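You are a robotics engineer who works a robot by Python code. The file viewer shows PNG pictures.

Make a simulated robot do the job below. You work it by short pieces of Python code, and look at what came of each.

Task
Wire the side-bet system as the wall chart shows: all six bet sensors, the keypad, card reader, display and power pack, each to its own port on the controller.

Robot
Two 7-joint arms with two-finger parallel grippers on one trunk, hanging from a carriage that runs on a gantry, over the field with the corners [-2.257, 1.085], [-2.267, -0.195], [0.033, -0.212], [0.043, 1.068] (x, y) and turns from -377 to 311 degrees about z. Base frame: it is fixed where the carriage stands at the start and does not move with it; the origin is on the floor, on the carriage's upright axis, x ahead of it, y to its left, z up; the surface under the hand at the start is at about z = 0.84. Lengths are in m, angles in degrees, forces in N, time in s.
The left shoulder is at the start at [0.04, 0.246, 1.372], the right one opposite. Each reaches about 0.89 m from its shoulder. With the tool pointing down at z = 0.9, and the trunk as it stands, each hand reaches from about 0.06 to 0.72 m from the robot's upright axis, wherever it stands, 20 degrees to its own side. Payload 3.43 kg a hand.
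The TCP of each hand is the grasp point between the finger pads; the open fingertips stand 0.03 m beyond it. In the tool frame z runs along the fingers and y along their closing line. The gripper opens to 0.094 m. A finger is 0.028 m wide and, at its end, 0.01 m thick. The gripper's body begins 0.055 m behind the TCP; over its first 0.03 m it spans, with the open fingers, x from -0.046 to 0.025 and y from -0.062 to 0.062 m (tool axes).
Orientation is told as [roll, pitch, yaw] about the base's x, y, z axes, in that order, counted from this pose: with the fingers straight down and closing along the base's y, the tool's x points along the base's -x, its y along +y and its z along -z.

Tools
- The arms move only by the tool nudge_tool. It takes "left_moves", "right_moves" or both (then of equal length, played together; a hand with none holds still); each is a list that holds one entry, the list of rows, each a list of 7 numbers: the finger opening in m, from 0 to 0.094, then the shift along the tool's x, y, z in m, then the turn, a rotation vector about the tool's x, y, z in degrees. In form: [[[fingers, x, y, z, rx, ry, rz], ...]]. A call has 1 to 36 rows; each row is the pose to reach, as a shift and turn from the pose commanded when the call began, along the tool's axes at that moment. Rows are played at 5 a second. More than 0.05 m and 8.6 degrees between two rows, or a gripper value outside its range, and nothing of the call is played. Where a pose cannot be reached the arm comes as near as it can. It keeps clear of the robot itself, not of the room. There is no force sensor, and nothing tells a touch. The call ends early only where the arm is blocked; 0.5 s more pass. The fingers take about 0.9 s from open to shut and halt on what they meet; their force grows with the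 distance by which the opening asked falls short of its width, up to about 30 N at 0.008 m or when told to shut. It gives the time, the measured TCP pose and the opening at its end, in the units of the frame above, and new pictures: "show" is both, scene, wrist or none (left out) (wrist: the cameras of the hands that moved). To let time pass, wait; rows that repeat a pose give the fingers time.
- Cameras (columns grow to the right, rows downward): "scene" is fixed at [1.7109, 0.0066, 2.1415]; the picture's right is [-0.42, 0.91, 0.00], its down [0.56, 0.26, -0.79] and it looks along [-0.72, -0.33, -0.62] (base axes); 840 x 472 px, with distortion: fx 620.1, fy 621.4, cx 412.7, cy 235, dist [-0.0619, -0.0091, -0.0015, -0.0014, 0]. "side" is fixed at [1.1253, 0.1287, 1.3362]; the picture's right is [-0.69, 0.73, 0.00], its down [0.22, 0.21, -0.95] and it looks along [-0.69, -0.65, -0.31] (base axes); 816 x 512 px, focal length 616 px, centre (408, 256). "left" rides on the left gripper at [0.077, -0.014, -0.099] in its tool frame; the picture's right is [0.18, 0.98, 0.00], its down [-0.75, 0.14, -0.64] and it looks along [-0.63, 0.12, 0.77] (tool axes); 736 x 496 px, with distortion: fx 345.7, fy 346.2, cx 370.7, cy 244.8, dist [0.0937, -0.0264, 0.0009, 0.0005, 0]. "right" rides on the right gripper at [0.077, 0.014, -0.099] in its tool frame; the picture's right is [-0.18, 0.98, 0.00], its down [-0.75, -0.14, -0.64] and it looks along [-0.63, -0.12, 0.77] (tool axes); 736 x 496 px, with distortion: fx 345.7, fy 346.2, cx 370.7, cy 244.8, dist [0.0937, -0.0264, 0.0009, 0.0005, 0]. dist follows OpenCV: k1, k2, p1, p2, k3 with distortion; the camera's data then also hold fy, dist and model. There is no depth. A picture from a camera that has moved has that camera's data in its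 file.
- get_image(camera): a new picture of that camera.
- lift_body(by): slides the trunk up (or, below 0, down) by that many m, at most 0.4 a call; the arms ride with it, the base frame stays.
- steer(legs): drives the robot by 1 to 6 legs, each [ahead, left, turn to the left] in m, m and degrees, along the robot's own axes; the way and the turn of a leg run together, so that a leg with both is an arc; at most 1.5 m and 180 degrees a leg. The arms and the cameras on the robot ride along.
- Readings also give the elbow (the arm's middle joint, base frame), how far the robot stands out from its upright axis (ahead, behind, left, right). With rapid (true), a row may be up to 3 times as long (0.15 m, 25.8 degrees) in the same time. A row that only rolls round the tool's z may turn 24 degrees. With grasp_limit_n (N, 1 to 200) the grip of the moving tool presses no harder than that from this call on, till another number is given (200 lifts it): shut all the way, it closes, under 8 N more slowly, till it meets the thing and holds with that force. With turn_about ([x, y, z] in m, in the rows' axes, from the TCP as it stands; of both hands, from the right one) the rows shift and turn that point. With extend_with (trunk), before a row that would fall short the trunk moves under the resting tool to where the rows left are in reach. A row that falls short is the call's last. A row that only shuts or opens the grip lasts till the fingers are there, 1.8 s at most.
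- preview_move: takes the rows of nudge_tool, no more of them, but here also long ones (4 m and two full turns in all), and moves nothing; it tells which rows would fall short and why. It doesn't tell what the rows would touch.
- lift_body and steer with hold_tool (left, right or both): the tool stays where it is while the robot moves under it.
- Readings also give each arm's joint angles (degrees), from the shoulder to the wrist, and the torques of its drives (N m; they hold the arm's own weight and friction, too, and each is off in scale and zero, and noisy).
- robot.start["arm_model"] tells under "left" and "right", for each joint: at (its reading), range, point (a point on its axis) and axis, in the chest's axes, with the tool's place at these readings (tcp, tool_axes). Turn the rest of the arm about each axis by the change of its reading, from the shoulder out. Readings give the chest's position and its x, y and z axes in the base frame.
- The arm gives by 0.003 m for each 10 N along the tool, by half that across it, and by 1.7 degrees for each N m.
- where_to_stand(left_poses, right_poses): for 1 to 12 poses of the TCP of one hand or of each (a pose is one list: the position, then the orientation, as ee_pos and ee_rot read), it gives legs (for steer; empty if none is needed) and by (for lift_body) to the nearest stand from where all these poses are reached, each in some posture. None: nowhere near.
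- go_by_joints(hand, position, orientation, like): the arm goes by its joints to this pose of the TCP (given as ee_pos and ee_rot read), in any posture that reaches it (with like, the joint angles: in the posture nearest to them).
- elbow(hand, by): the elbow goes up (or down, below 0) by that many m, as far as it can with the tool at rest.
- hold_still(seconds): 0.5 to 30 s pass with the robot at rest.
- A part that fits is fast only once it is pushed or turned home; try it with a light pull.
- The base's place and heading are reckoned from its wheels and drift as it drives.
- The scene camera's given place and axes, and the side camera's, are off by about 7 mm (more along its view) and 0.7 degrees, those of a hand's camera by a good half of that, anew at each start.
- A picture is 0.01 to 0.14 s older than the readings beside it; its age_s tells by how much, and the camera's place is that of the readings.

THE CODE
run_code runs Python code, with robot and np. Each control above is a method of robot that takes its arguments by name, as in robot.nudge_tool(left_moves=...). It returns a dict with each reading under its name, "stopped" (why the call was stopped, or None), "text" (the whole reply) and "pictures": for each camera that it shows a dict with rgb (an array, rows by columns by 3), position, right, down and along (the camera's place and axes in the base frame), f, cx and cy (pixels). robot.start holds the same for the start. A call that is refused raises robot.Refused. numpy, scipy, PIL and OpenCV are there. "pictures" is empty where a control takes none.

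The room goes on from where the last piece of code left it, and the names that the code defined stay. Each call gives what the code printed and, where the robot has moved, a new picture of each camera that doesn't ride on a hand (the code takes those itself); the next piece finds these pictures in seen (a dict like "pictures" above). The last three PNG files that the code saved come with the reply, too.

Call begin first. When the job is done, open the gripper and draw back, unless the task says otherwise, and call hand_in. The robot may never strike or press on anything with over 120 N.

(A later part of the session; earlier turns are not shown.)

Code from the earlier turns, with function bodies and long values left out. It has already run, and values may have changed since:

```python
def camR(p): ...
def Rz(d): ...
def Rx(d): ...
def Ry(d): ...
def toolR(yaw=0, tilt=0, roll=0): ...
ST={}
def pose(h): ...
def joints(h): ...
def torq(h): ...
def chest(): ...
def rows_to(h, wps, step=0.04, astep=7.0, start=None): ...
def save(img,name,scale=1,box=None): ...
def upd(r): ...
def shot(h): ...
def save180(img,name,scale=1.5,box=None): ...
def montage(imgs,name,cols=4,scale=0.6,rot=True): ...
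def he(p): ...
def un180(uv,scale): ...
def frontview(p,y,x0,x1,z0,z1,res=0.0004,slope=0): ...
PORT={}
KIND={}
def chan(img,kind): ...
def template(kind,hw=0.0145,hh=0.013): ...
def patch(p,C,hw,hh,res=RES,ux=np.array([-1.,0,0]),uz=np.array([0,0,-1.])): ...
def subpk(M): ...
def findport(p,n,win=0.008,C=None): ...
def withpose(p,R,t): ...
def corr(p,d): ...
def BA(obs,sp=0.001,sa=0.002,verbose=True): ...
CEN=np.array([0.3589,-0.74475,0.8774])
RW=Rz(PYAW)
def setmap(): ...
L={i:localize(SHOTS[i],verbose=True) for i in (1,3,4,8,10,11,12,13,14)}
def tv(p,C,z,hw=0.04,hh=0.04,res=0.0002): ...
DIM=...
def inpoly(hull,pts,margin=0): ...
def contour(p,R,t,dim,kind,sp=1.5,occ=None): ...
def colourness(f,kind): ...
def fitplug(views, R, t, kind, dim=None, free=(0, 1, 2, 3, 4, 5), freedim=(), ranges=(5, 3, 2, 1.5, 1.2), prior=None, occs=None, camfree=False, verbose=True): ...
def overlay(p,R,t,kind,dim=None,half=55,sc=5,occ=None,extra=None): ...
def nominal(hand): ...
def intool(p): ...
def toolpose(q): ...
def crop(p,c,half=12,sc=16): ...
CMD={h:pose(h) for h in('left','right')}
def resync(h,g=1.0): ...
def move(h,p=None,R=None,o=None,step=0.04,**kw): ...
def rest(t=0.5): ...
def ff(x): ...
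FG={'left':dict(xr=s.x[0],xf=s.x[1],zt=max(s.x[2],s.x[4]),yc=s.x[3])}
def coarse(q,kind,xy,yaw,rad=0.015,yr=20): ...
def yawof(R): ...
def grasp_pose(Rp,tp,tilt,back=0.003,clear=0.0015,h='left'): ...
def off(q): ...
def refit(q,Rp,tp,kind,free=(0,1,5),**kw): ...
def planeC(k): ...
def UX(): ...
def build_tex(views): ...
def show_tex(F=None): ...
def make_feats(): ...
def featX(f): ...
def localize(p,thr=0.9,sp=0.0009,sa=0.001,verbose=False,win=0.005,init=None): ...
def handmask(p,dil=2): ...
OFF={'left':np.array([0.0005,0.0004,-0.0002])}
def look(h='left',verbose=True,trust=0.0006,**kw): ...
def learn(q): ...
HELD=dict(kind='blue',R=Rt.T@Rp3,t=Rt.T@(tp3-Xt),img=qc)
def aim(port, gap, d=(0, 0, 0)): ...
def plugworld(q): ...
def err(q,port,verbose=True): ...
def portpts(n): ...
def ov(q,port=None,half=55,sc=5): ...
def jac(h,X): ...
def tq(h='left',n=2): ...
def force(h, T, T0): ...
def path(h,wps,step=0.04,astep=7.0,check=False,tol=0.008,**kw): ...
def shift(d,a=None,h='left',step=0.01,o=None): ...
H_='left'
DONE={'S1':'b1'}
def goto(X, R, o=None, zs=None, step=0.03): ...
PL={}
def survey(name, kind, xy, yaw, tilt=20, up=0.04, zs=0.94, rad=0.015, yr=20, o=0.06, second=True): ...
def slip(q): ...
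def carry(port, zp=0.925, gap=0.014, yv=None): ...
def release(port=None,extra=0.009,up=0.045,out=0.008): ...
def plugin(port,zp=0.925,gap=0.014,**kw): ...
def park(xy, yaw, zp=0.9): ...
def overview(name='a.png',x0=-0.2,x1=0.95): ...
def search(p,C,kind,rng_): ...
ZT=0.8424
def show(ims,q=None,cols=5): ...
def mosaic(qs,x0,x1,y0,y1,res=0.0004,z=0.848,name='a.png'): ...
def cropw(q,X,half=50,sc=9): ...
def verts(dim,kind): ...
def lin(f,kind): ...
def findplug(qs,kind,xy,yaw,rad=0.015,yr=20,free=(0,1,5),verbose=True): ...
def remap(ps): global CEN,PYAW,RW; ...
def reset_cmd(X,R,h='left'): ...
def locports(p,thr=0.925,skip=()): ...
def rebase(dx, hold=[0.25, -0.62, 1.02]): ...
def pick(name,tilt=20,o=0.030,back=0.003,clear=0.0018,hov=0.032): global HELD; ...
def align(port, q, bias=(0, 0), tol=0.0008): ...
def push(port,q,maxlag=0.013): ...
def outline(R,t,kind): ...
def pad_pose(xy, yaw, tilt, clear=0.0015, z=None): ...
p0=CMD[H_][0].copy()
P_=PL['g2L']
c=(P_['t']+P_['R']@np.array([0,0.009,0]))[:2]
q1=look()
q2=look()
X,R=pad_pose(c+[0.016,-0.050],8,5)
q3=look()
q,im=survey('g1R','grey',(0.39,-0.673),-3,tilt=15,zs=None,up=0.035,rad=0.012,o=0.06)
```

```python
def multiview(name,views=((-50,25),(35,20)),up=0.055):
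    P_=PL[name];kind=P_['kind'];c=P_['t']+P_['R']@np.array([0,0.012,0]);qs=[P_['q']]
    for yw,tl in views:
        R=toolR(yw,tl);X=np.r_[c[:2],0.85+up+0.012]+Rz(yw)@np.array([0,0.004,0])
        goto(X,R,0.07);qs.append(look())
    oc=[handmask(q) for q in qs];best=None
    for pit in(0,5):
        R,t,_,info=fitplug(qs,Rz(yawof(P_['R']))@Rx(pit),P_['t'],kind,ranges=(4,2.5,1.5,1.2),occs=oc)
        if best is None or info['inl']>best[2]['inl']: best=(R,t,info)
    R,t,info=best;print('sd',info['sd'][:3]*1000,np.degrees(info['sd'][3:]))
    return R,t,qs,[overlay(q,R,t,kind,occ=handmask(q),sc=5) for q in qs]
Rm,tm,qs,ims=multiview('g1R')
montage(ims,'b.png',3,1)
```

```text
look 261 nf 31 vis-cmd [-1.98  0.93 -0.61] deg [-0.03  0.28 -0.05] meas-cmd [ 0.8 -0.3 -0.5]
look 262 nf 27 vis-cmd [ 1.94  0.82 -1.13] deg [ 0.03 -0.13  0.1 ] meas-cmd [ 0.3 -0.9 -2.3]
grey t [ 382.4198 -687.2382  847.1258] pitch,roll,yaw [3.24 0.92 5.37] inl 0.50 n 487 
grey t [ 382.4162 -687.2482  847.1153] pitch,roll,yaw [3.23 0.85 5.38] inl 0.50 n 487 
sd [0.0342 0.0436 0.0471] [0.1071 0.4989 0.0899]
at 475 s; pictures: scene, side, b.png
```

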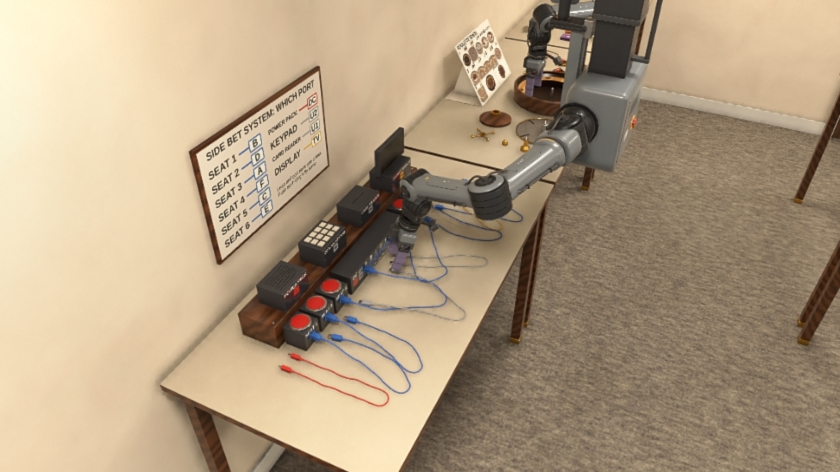

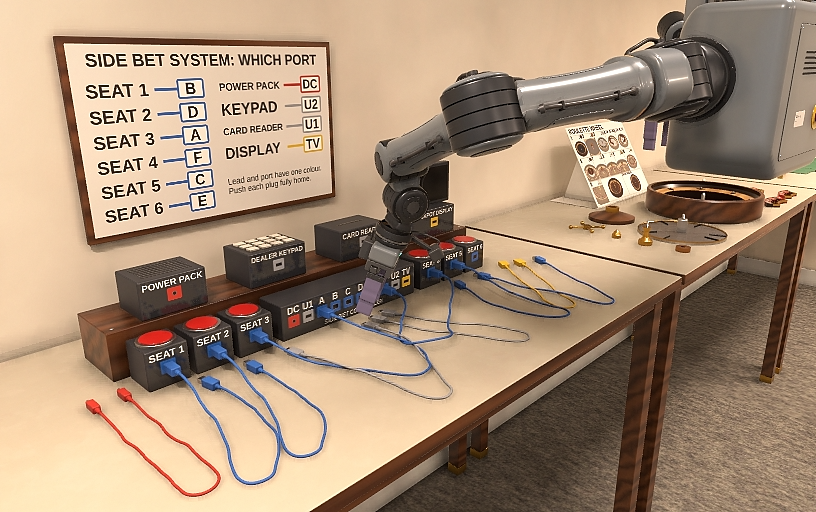

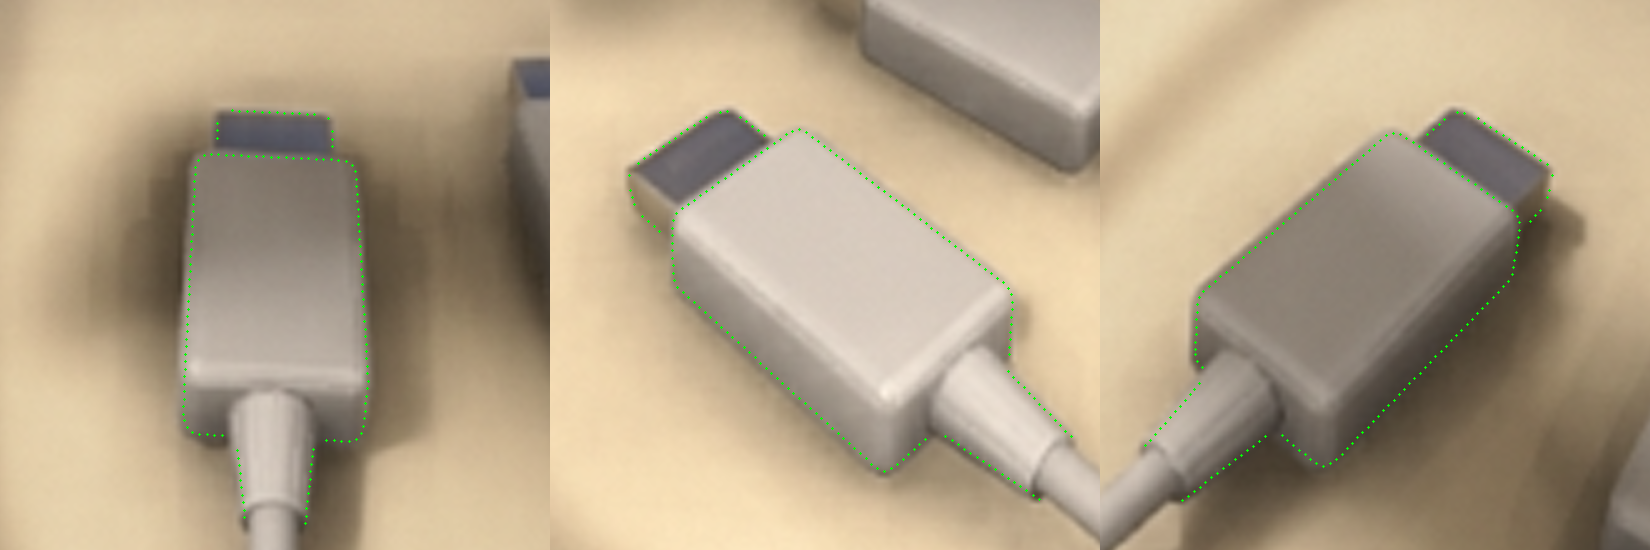

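```python
DIM['grey']=np.array([16.7,8.5,27.6,12.25,3.9,9.15,3.85,2.47,11.5])/1000
def pitchof(R): return np.degrees(np.arcsin(R[2,1]))
def pick(name,tilt=20,o=0.030,back=0.003,clear=0.0018,hov=0.032):
    global HELD
    P_=PL[name];kind=P_['kind'];Rp,tp=P_['R'],P_['t'];X,R=grasp_pose(Rp,tp,tilt,back,clear);pit=pitchof(Rp)
    r=path(H_,[(X-OFF[H_]+[0,0,hov],R,o,0.02),(X-OFF[H_]+[0,0,hov],R,o),(X-OFF[H_]+[0,0,0.016],R,o,0.01)]);rest();q=look();learn(q)
    if r.get('bad'): raise RuntimeError('hover failed')
    R1,t1,_,info=refit(q,Rp,tp,kind)
    if info['inl']>0.35 and np.linalg.norm(t1-tp)<0.004: Rp,tp=R1,t1
    else: print('  refit doubtful')
    X,R=grasp_pose(Rp,tp,tilt,back,clear)
    r=move(H_,X-OFF[H_],R,step=0.006);rest();qb=look();learn(qb)
    if r.get('bad') or pose(H_)[0][2]-CMD[H_][0][2]>0.0045: raise RuntimeError('descent hindered')
    R2,t2,_,info=refit(qb,Rp,tp,kind,free=(0,1,2,5) if (kind=='blue' and qb['nf']<3) else (0,1,5))
    move(H_,o=0.0);rest();p=shot(H_);p['cmd']=CMD[H_];qc=localize(p,init=withpose(p,camR(qb),qb['position']),sp=0.00015,sa=0.0005);L[p['id']]=qc
    Xt,Rt=toolpose(qc);Xb,Rb=toolpose(qb)
    Rh=toolR(0,np.degrees(np.arcsin(-Rb[2,0]))).T@Rx(pit)
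    th=Rb.T@(t2-Xb);th[1]=FG[H_]['yc']-0.0002
    R3,t3,_,info=fitplug([qc],Rt@Rh,Xt+Rt@th,kind,free=(0,1),ranges=(2.5,1.5,1.2),occs=[handmask(qc)],prior=[0.0005]*6)
    t3=Rt.T@(t3-Xt);t3[1]=th[1]
    HELD=dict(kind=kind,R=Rh,t=t3,img=qc,name=name,tilt=tilt)
    print('  open',ST[H_+'_opening'],'held t',(HELD['t']*1000).round(2),'before',(th*1000).round(2))
    if abs(ST[H_+'_opening']-DIM[kind][0])>0.003: raise RuntimeError('odd grip')
    return [overlay(qb,R2,t2,kind,occ=handmask(qb),sc=4),ov(qc,sc=4)]
release.__defaults__=(None,0.0065,0.045,0.008)
PL['g1R']['R']=Rz(yawof(Rm))@Rx(pitchof(Rm));PL['g1R']['t']=tm
goto(np.r_[CMD[H_][0][:2],0.925],toolR(5,15),0.05)
ims=pick('g1R',tilt=15,o=0.024,clear=0.0015)
q=carry('U2',zp=0.905);ims.append(ov(q,'U2',sc=4));q=align('U2',q);ims.append(ov(q,'U2',sc=4))
show(ims,q)
```

```text
look 263 nf 10 vis-cmd [ 1.77  2.06 -1.23] deg [-0.23  0.02  0.21] meas-cmd [ 0.8  2.3 -1.3]
grey t [ 382.2036 -687.2611  847.1153] pitch,roll,yaw [3.23 0.03 4.81] inl 0.44 n 140 
look 264 nf 5 vis-cmd [ 0.21  0.81 -0.83] deg [-0.25 -0.    0.13] meas-cmd [ 0.3  0.7 -0.5]
grey t [ 382.3986 -687.3472  847.1153] pitch,roll,yaw [3.23 0.04 4.59] inl 0.51 n 146 
grey t [ 380.5183 -686.9848  847.2575] pitch,roll,yaw [3.22 0.02 4.95] inl 0.44 n 59 
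  open 0.0163 held t [-12.14  -0.92  30.68] before [-12.76  -0.92  30.86]
look 266 nf 34 vis-cmd [ 1.32  0.34 -1.29] deg [-0.07  0.25  0.07] meas-cmd [ 1.9 -0.2 -2. ]
  slip [0.21 0.04 0.96]
look 267 nf 31 vis-cmd [ 1.58 -0.46 -1.02] deg [-0.02  0.26  0.08] meas-cmd [ 1.5 -0.7 -1.7]
  tip-port mm (side,out,up) [ 0.19 13.19  0.29] deg [-0.02  0.26  0.08]
look 268 nf 32 vis-cmd [ 1.41 -0.07 -0.96] deg [-0.04  0.23  0.1 ] meas-cmd [1.9 1.  0.8]
  tip-port mm (side,out,up) [-0.22  7.37  0.08] deg [-0.04  0.23  0.1 ]
look 269 nf 32 vis-cmd [ 0.37 -0.23 -0.68] deg [-0.07  0.25  0.08] meas-cmd [ 0.7 -0.7 -0.8]
  tip-port mm (side,out,up) [-1.19  3.49  0.35] deg [-0.07  0.25  0.08]
look 270 nf 32 vis-cmd [ 0.89 -0.45 -0.65] deg [-0.03  0.25  0.08] meas-cmd [ 0.3 -0.3 -1.2]
  tip-port mm (side,out,up) [-0.3   1.79  0.26] deg [-0.03  0.25  0.08]
at 490 s; pictures: scene, side, b.png, a.png
```

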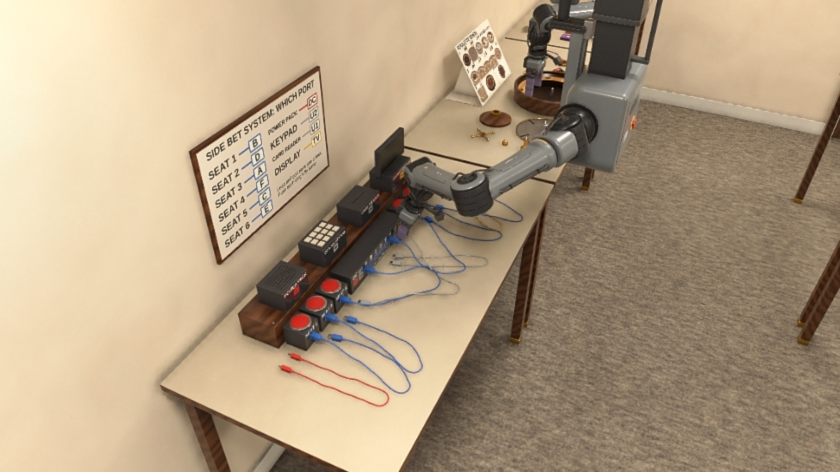

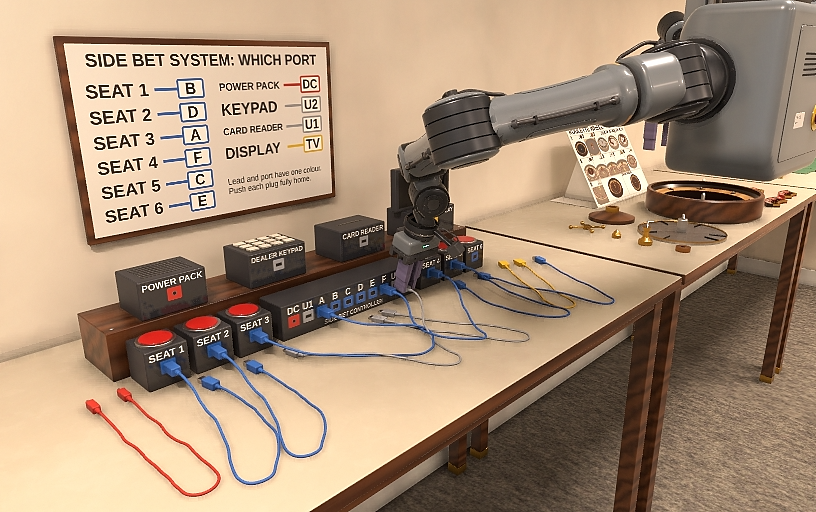

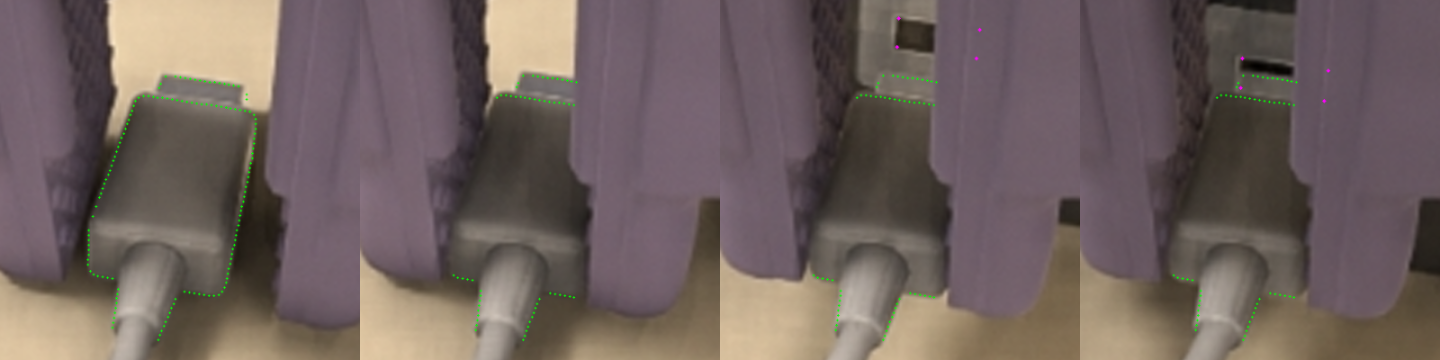

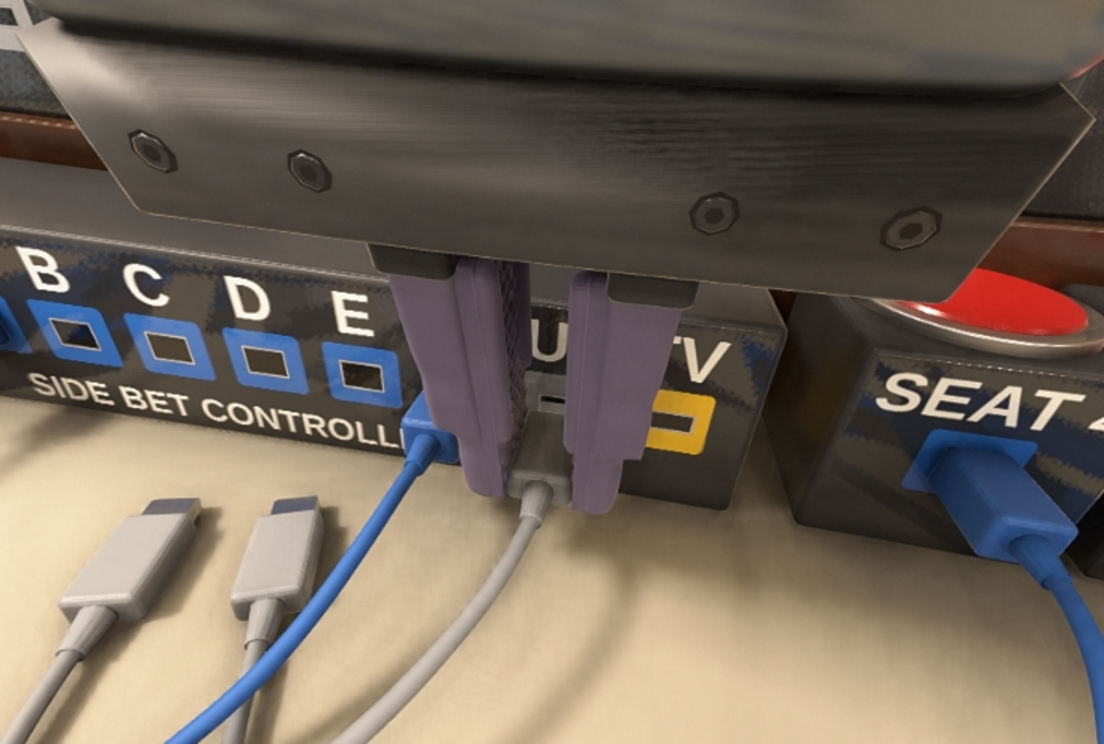

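```python
home,q,ims=push('U2',q)
if home:
    ims.append(release('U2'));qs=[]
    for X,o in [([0.34,-0.62,0.95],(0,0,0)),([0.40,-0.53,0.97],(0,-3,0)),([0.53,-0.60,0.96],(0,0,0))]:
        goto(X,toolR(*o),0.094,0.97);qs.append(look())
    mosaic(qs,0.15,0.68,-0.76,-0.42,name='c.png')
show(ims)
```

```text
push nf 29 tip [-0.67 -1.68 -0.36] deg [0.3 0.1 0.1] lag 1.2 F [ 0.3 -2.8 -0.8] slip [0.18 0.02 0.96]
  push nf 28 tip [-0.37 -3.32 -0.34] deg [0.8 0.1 0.1] lag 3.3 F [ 0.2 -5.7 -0.4] slip [0.23 0.04 0.95]
  push nf 28 tip [-0.32 -4.42 -0.34] deg [ 0.9  0.2 -0. ] lag 6.2 F [ 1.1 -7.7  0.5] slip [0.23 0.02 0.95]
  push nf 29 tip [-0.34 -8.63 -0.32] deg [ 0.8  0.2 -0. ] lag 6.0 F [ 0.7 -8.7 -1.5] slip [0.21 0.03 0.95]
  push nf 29 tip [-0.38 -8.71 -0.38] deg [ 1.1  0.1 -0.1] lag 9.8 F [  2.2 -14.4  -3.4] slip [0.24 0.07 0.95]
look 276 nf 29 vis-cmd [ 0.86 -0.64 -1.02] deg [0.17 0.2  0.03] meas-cmd [ 1.1 -0.5 -0.4]
  tip-port mm (side,out,up) [-0.33 -8.62 -0.22] deg [0.17 0.2  0.03]
  HOME U2
look 278 nf 21 vis-cmd [ 0.52 -0.9  -4.04] deg [-0.08  0.22  0.04] meas-cmd [-0.5 -2.2 -3. ]
look 279 nf 0 vis-cmd [ 1.43 -1.09 -0.8 ] deg [-0.01 -0.23 -0.12] meas-cmd [ 1.5 -1.3 -1.2]
look 280 nf 2 vis-cmd [-0.4  -3.01 -3.7 ] deg [-0.04 -0.16 -0.22] meas-cmd [-0.  -3.5 -2.4]
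at 506 s; pictures: scene, side, c.png, b.png
```

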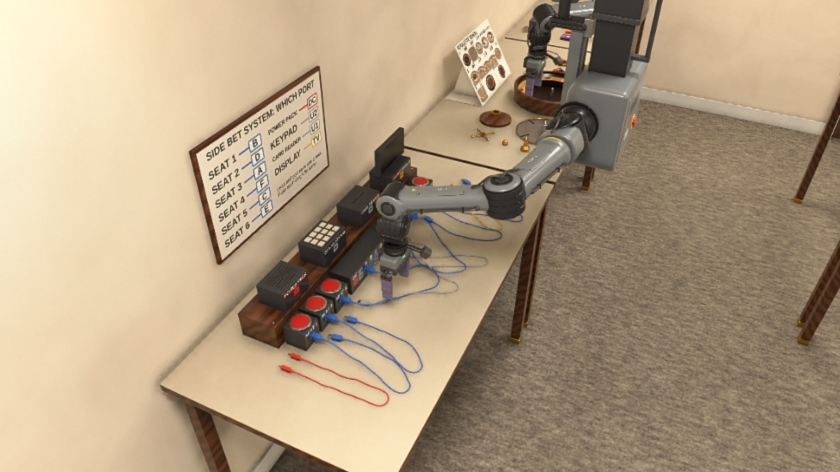

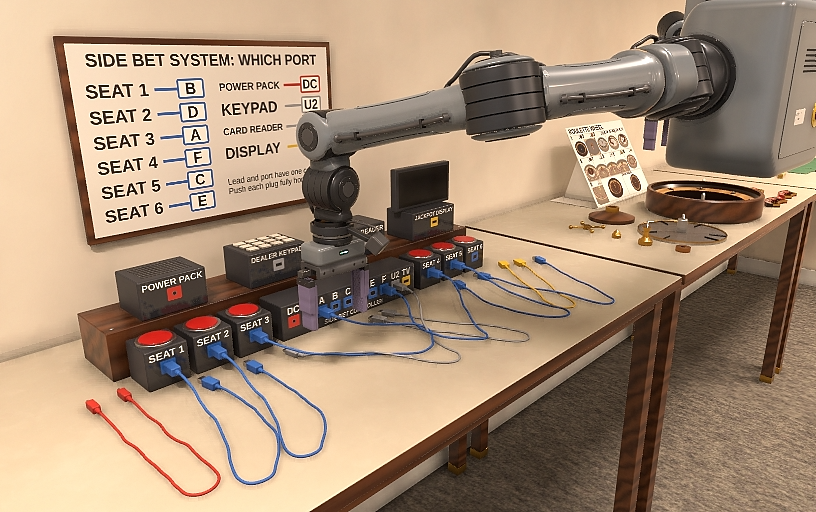

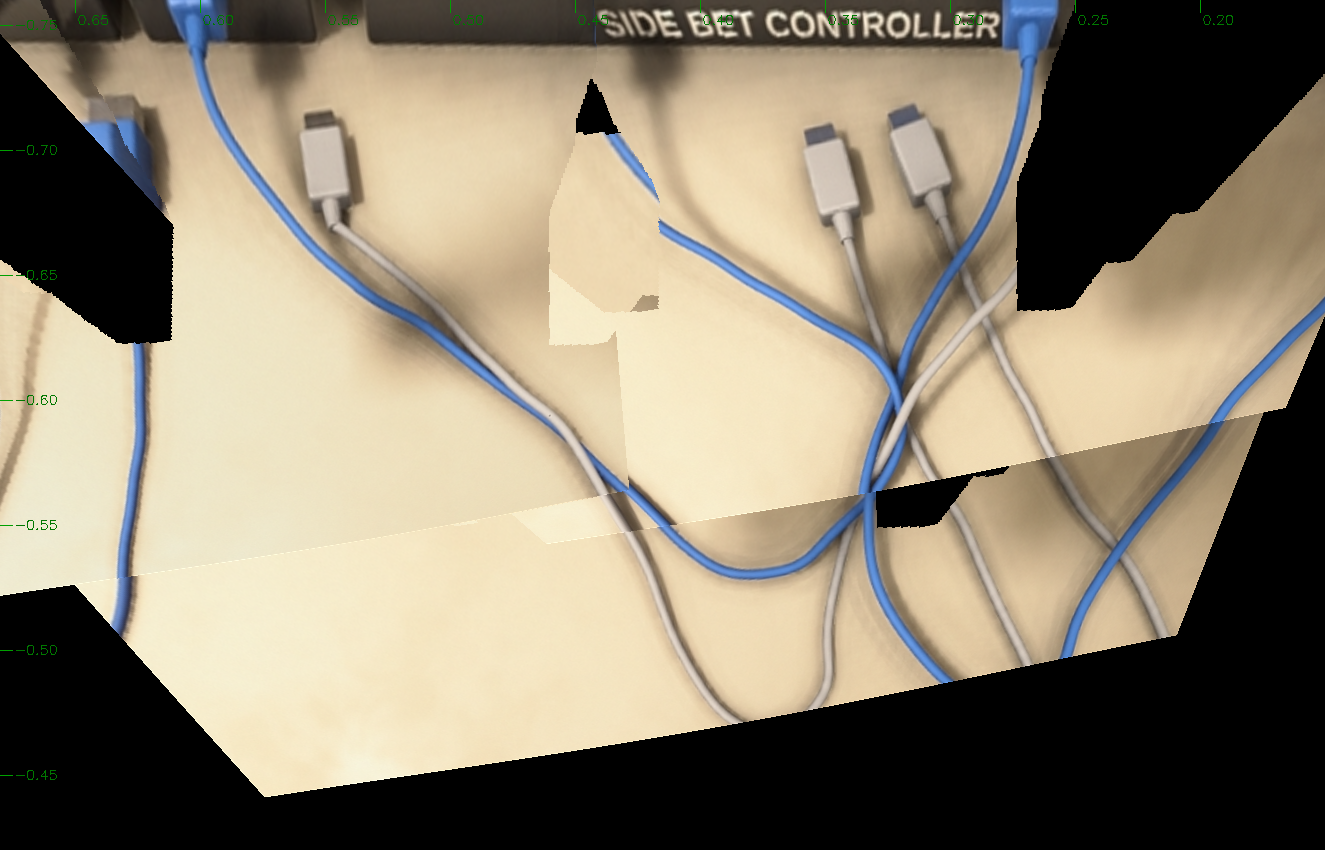

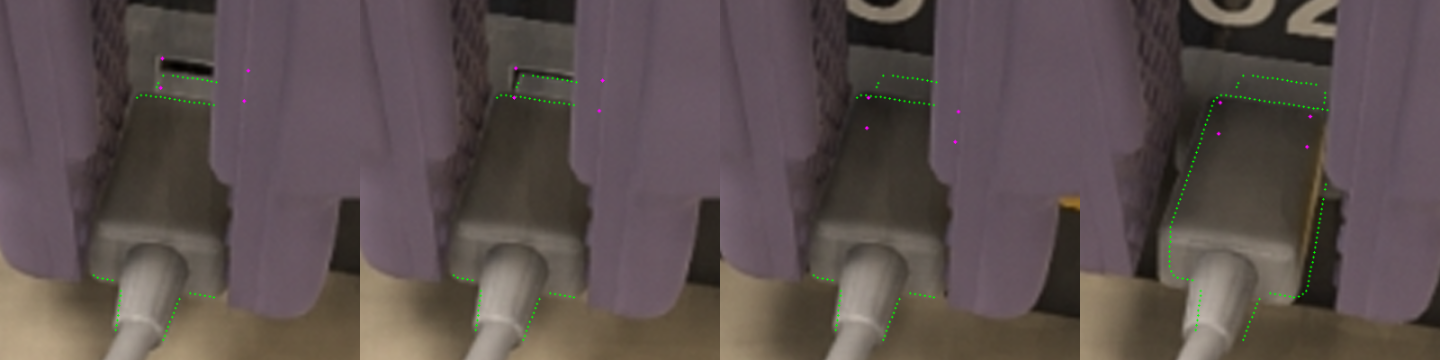

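```python
print(chest()[0])
q,im=survey('g2L','grey',(0.347,-0.688),12,tilt=15,zs=0.95,up=0.035,rad=0.008)
Rm,tm,qs,ims=multiview('g2L',views=((-45,25),(35,20)))
montage(ims,'b.png',3,1);save180(q,'a.png')
```

```text
[-0.1013 -0.2059  1.3031]
look 281 nf 24 vis-cmd [1.46 0.55 0.09] deg [ 0.3  -0.11  0.06] meas-cmd [0.1 0.1 0.1]
grey t [ 350.5999 -700.7093  847.2   ] pitch,roll,yaw [ 0.    0.   14.73] inl 0.58 n 150 
grey t [ 350.7177 -700.9938  846.9467] pitch,roll,yaw [ 0.8  -0.67 14.79] inl 0.61 n 150 
look 282 nf 28 vis-cmd [-2.16 -0.36 -0.8 ] deg [0.03 0.38 0.2 ] meas-cmd [-0.7 -1.4 -0.7]
look 283 nf 25 vis-cmd [ 3.    0.26 -0.41] deg [ 0.01 -0.1   0.26] meas-cmd [ 2.4 -0.6  1.1]
grey t [ 350.5887 -700.6791  847.3064] pitch,roll,yaw [ 0.83 -0.63 14.68] inl 0.58 n 494 
grey t [ 350.5911 -700.6722  847.312 ] pitch,roll,yaw [ 0.82 -0.67 14.69] inl 0.59 n 494 
sd [0.0285 0.0532 0.0521] [0.1092 0.3762 0.08  ]
at 515 s; pictures: scene, side, b.png, a.png
```

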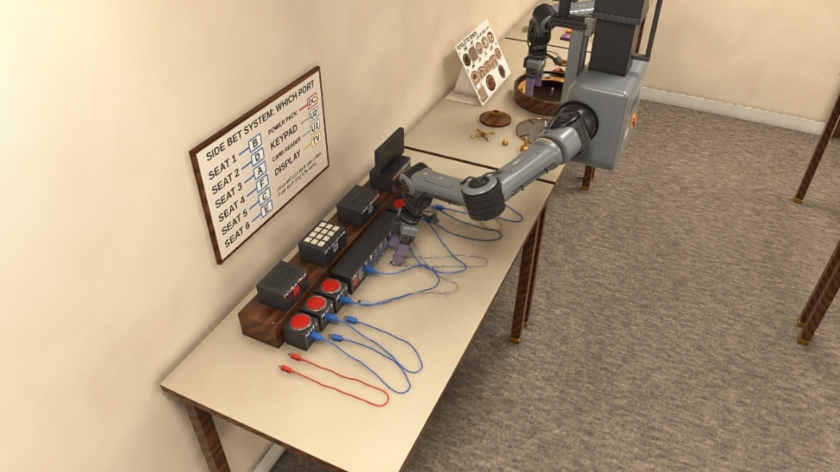

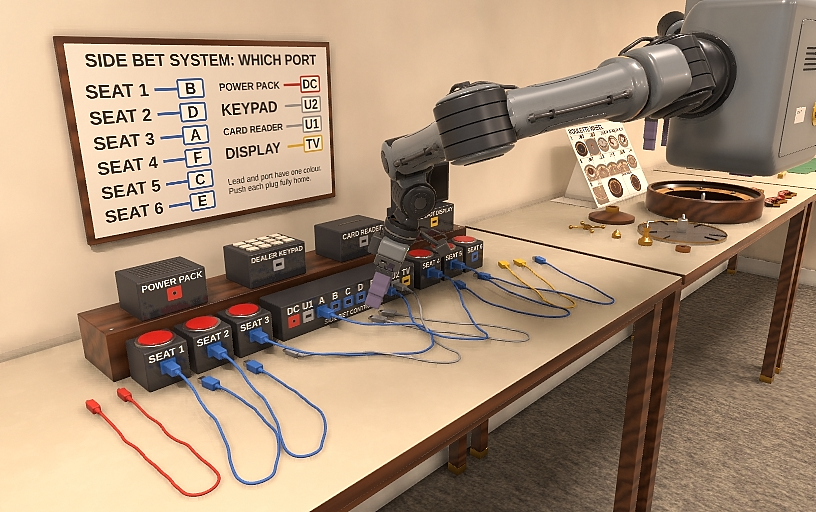

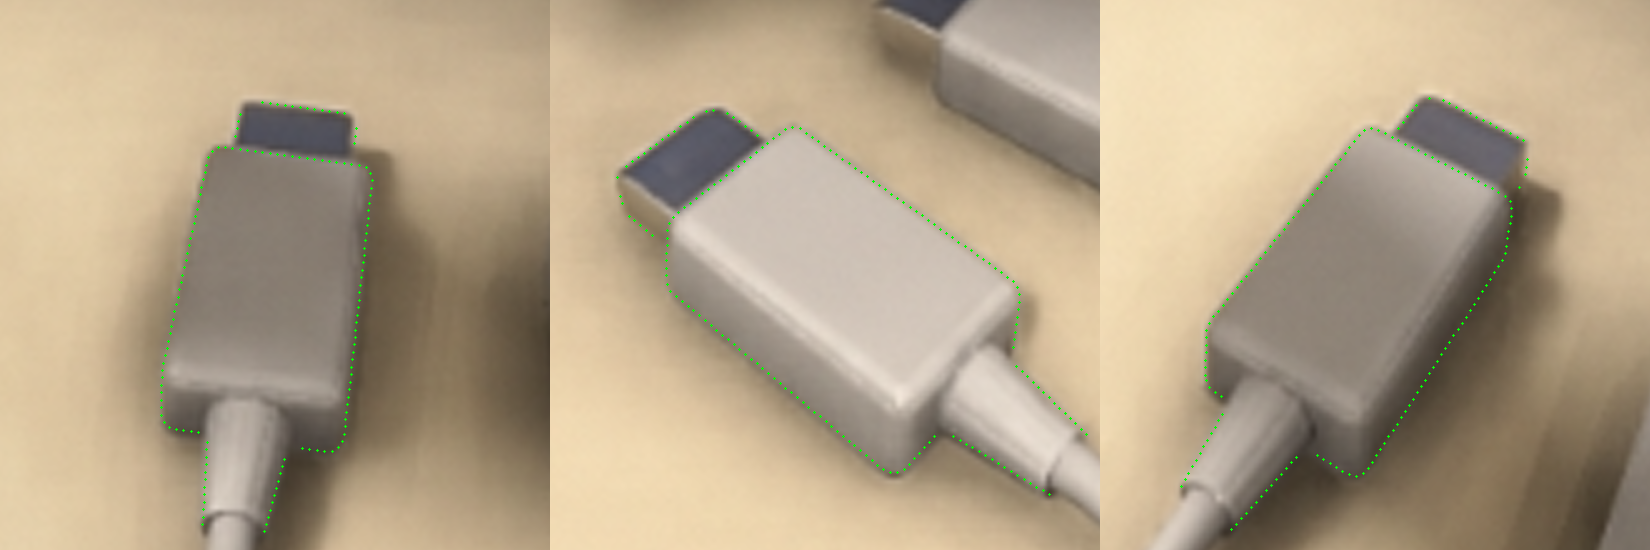

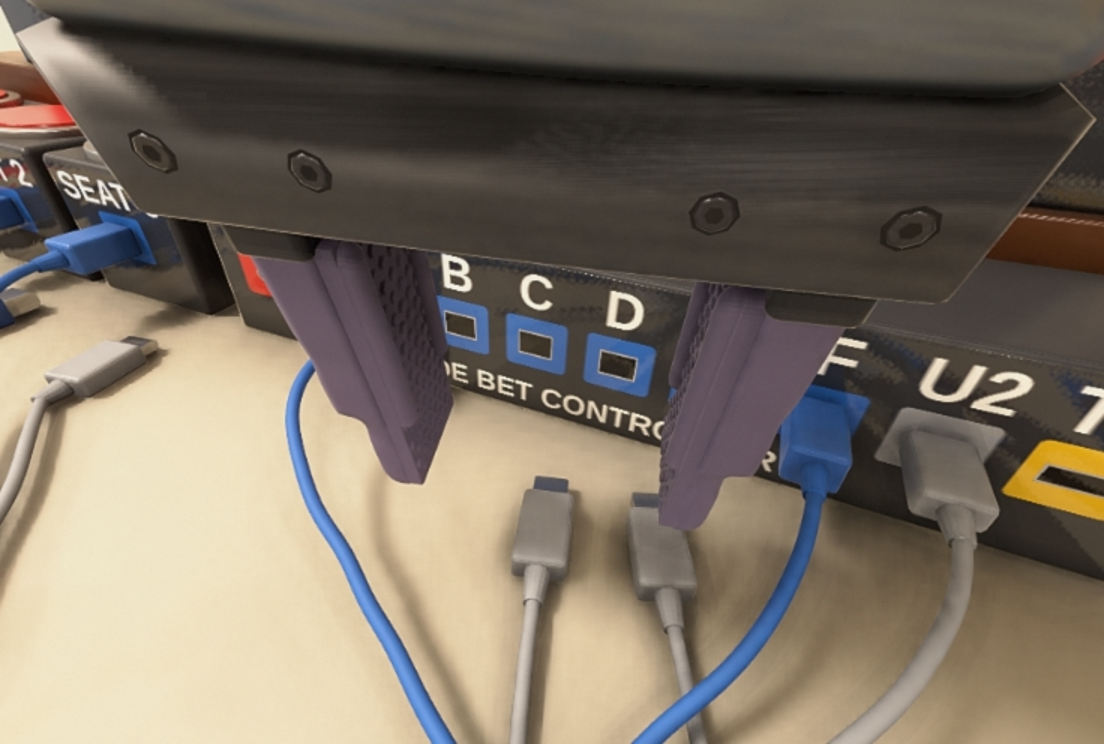

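```python
def setpl(name,R,t): PL[name]['R']=Rz(yawof(R))@Rx(pitchof(R));PL[name]['t']=t
setpl('g2L',Rm,tm)
goto(np.r_[CMD[H_][0][:2],0.925],toolR(15,15),0.05)
ims=pick('g2L',tilt=15,o=0.024,clear=0.0015)
q=carry('U1',zp=0.90);ims.append(ov(q,'U1',sc=4));q=align('U1',q)
home,q,i2=push('U1',q);ims+=i2
if home:
    ims.append(release('U1'));qs=[]
    for X,o in [([0.42,-0.63,0.95],(0,0,0)),([0.36,-0.53,0.97],(0,-3,0)),([0.29,-0.62,0.95],(0,0,0))]:
        goto(X,toolR(*o),0.094,0.96);qs.append(look())
    mosaic(qs,0.12,0.62,-0.76,-0.42,name='c.png');save180(qs[0],'a.png')
show(ims,None,4)
```

```text
look 284 nf 8 vis-cmd [ 2.05  0.17 -0.1 ] deg [-0.07 -0.18  0.35] meas-cmd [1.5 0.3 0.7]
grey t [ 350.2186 -700.7792  847.312 ] pitch,roll,yaw [ 0.82  0.01 14.21] inl 0.47 n 147 
look 285 nf 3 vis-cmd [ 0.78 -0.03 -0.62] deg [-0.05 -0.24  0.14] meas-cmd [-1.1 -0.3 -0.6]
grey t [ 350.6204 -700.6729  847.312 ] pitch,roll,yaw [ 0.82  0.01 13.94] inl 0.43 n 152 
grey t [ 349.161  -700.9302  847.2872] pitch,roll,yaw [ 0.82 -0.22 14.36] inl 0.47 n 60 
  open 0.0156 held t [-14.12  -0.92  30.03] before [-14.22  -0.92  30.05]
look 287 nf 34 vis-cmd [ 0.84 -0.53  1.05] deg [0.13 0.12 0.27] meas-cmd [-0.  -1.9  1.5]
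  slip [0.74 0.16 0.79]
look 288 nf 28 vis-cmd [ 0.97 -0.11 -1.92] deg [0.16 0.12 0.28] meas-cmd [ 0.4 -1.4 -1.7]
  tip-port mm (side,out,up) [ 0.23 14.49 -3.06] deg [0.16 0.12 0.28]
look 289 nf 27 vis-cmd [ 2.26  0.24 -2.07] deg [0.19 0.11 0.3 ] meas-cmd [ 3.  -0.2 -1.8]
  tip-port mm (side,out,up) [ 1.39  7.43 -0.25] deg [0.19 0.11 0.3 ]
look 290 nf 26 vis-cmd [ 1.33 -0.05 -2.23] deg [0.22 0.11 0.3 ] meas-cmd [ 1.  -0.3 -2. ]
  tip-port mm (side,out,up) [-0.17  3.47 -0.35] deg [0.22 0.11 0.3 ]
  push nf 25 tip [-0.75 -1.33 -0.29] deg [0.6 0.1 0.3] lag 1.5 F [ 0.1 -1.1  4.2] slip [0.39 0.09 0.85]
  push nf 25 tip [-0.48 -2.6  -0.38] deg [0.7 0.1 0.3] lag 4.2 F [-0.6 -3.4  3.3] slip [0.35 0.08 0.85]
  push nf 25 tip [-0.14 -4.3  -0.38] deg [0.8 0.1 0.3] lag 6.4 F [ 0.3 -5.5  2.4] slip [0.43 0.09 0.85]
  push nf 25 tip [-0.08 -9.   -0.4 ] deg [0.9 0.  0.3] lag 5.7 F [-0.3 -5.7  1.8] slip [0.4  0.06 0.85]
  push nf 25 tip [-0.11 -9.1  -0.47] deg [1.  0.2 0. ] lag 9.6 F [  1.4 -10.9  -1.7] slip [0.48 0.08 0.83]
look 296 nf 25 vis-cmd [ 1.38 -0.35 -2.26] deg [ 0.07 -0.04  0.25] meas-cmd [ 0.9 -1.5 -1.6]
  tip-port mm (side,out,up) [-0.08 -9.09 -0.3 ] deg [ 0.07 -0.04  0.25]
  HOME U1
look 298 nf 20 vis-cmd [ 0.88  1.01 -1.63] deg [0.12 0.12 0.06] meas-cmd [ 0.3 -0.  -0.4]
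look 299 nf 0 vis-cmd [ 0.89  0.12 -1.  ] deg [-0.19 -0.09 -0.05] meas-cmd [1.9 1.5 1.1]
look 300 nf 17 vis-cmd [ 0.41  0.68 -1.58] deg [ 0.12 -0.04  0.12] meas-cmd [0.7 0.1 0.5]
at 544 s; pictures: scene, side, c.png, a.png, b.png
```

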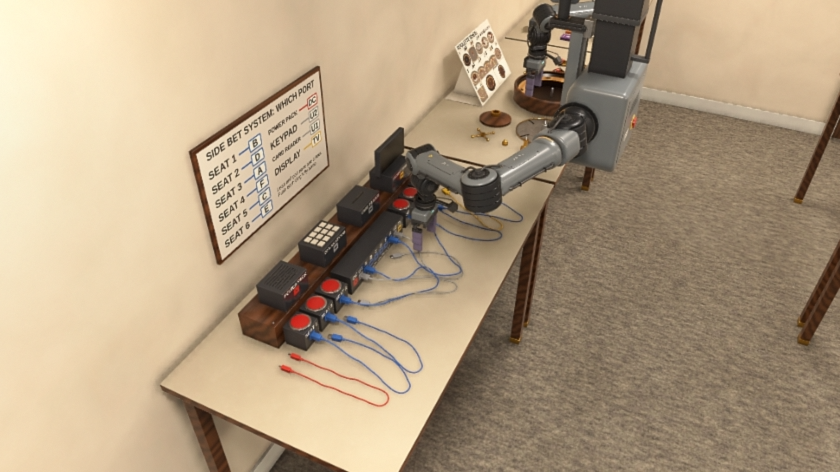

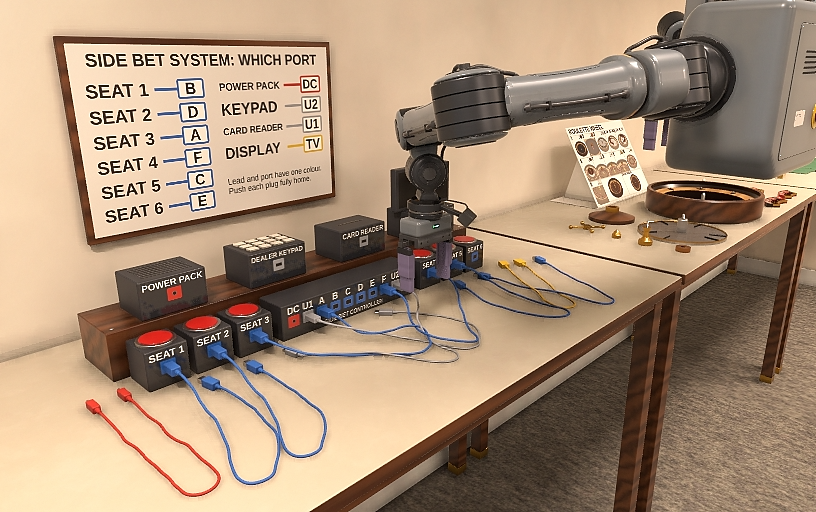

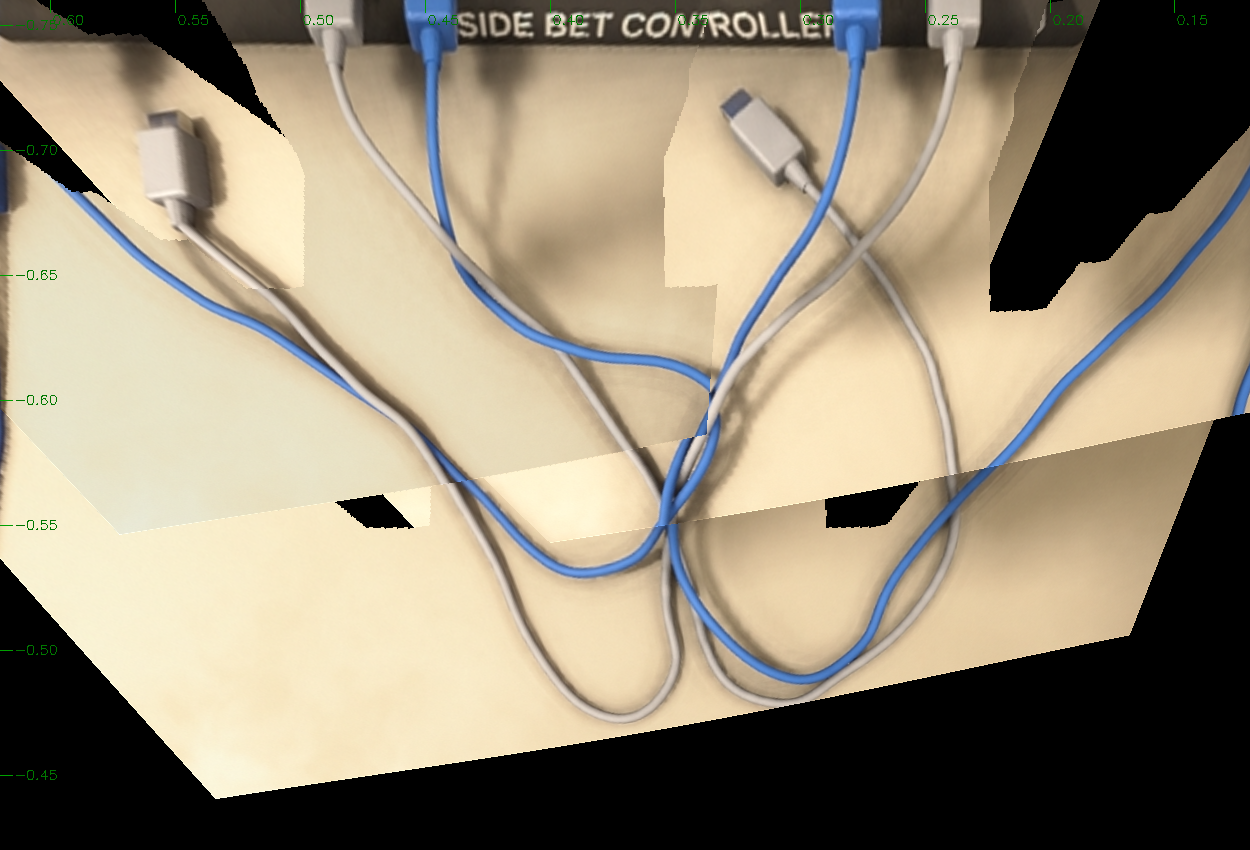

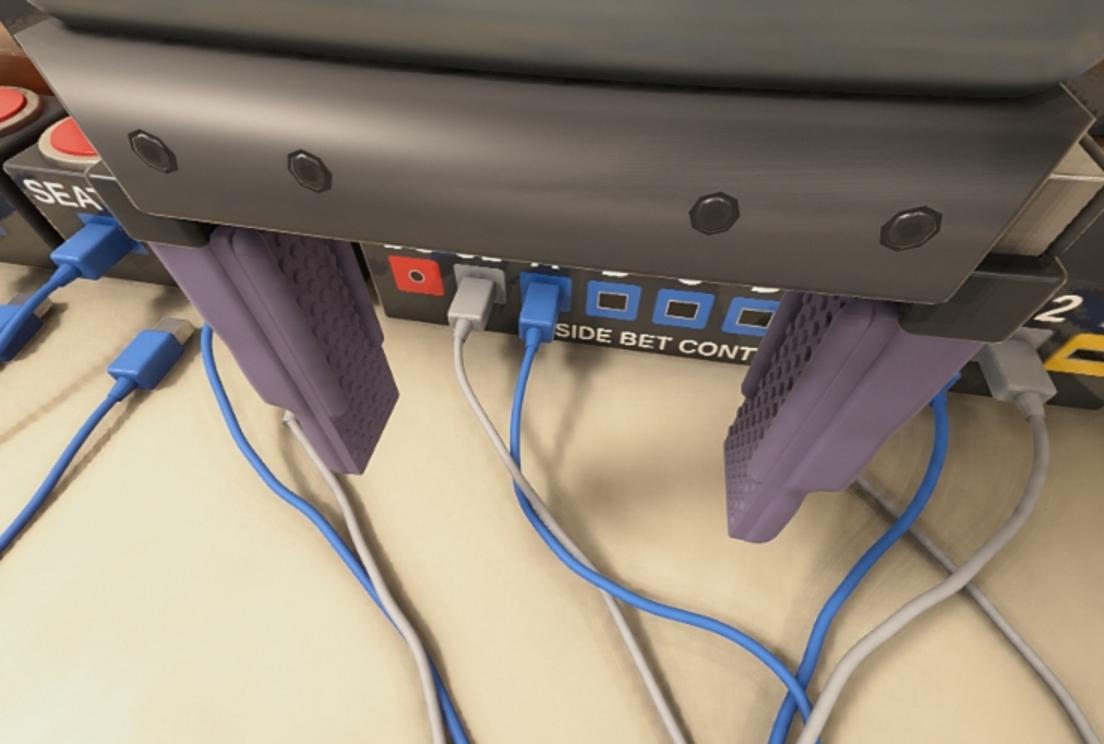

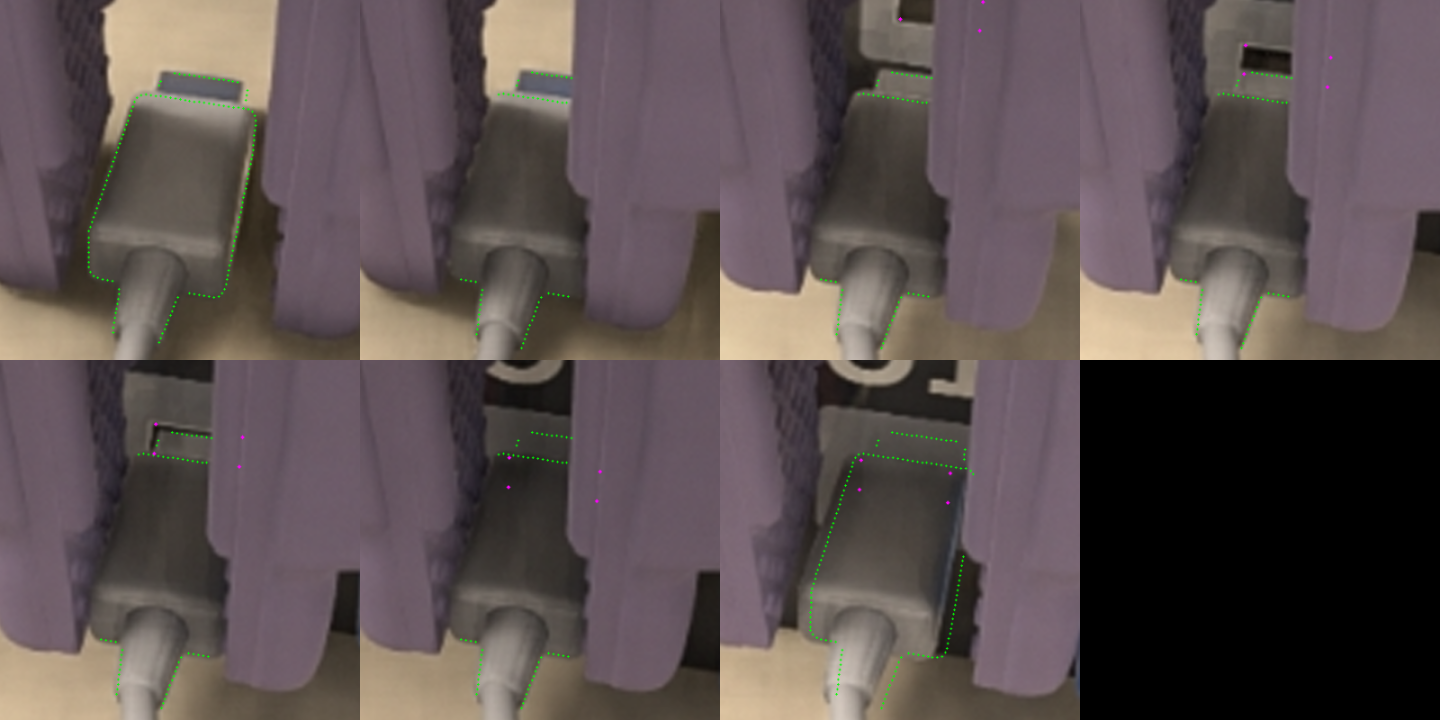

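```python
goto([0.335,-0.675,0.925],toolR(15,10),0.06);q=look();learn(q)
Rp,tp,info=findplug([q],'grey',(0.315,-0.703),38,rad=0.008);print(outline(Rp,tp,'grey').T)
def finger_pts(X,R,o):
    g=FG[H_];P_=[]
    for s_ in(-1,1):
        for z,th in[(g['zt'],0.008),(0.015,0.0098),(0.003,0.0098),(0.001,0.0145),(-0.008,0.0145),(-0.016,0.016),(-0.03,0.018),(-0.05,0.02)]:
            for x in np.linspace(g['xf'],g['xr'],5):
                for y in(0,th): P_.append([x,g['yc']+s_*(o/2+0.0008+y),z])
    return np.array(P_)@R.T+X
def clearance(X,R,o):
    # least distance of the fingers to the faces and to the plugs that are in
    P_=finger_pts(X,R,o);out={};D=(P_-CEN)@RW
    m=P_[:,2]<0.925
    if m.any(): out['face']=D[m,1].min()
    for n in DONE:
        d=(P_-PORT[n])@RW;W,H,Lb=DIM[KIND[n]][:3]
        b=np.linalg.norm(np.maximum(np.abs(d-[0,Lb/2,0])-[W/2,Lb/2,H/2],0),axis=1).min()
        c=(np.linalg.norm(np.c_[d[:,0],np.maximum(np.abs(d[:,1]-0.042)-0.014,0),d[:,2]],axis=1)-0.003).min()
        if min(b,c)<0.012: out[n]=min(b,c)
    return {k:round(v*1000,1) for k,v in out.items()}
for yw,bk,o in [(25,0.018,0.026),(30,0.018,0.025),(35,0.018,0.024),(30,0.015,0.025),(35,0.02,0.024)]:
    c=(tp+Rp@np.array([0,0.012,0]))[:2]+Rz(yw)[:2,1]*(bk-0.012);X,R=pad_pose(c,yw,5);print(yw,bk,o,clearance(X,R,o))
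show([overlay(q,Rp,tp,'grey',sc=4)],q)
```

```text
look 301 nf 28 vis-cmd [ 2.94  1.5  -1.46] deg [0.27 0.02 0.2 ] meas-cmd [ 1.5  0.4 -1. ]
grey t [ 322.0606 -713.9441  847.2   ] pitch,roll,yaw [ 0.    0.   41.98] inl 0.67 n 129 
[[ 0.3327  0.3236  0.3175  0.3159  0.2974  0.3098  0.3283  0.3266]
 [-0.7166 -0.7248 -0.718  -0.7195 -0.699  -0.6878 -0.7084 -0.7098]]
25 0.018 0.026 {'face': np.float64(10.0), 'F': np.float64(3.5)}
30 0.018 0.025 {'face': np.float64(8.9), 'F': np.float64(3.6)}
35 0.018 0.024 {'face': np.float64(8.0), 'F': np.float64(4.1)}
30 0.015 0.025 {'face': np.float64(6.3), 'F': np.float64(4.0)}
35 0.02 0.024 {'face': np.float64(9.7), 'F': np.float64(4.0)}
at 546 s; pictures: scene, side, b.png, a.png
```

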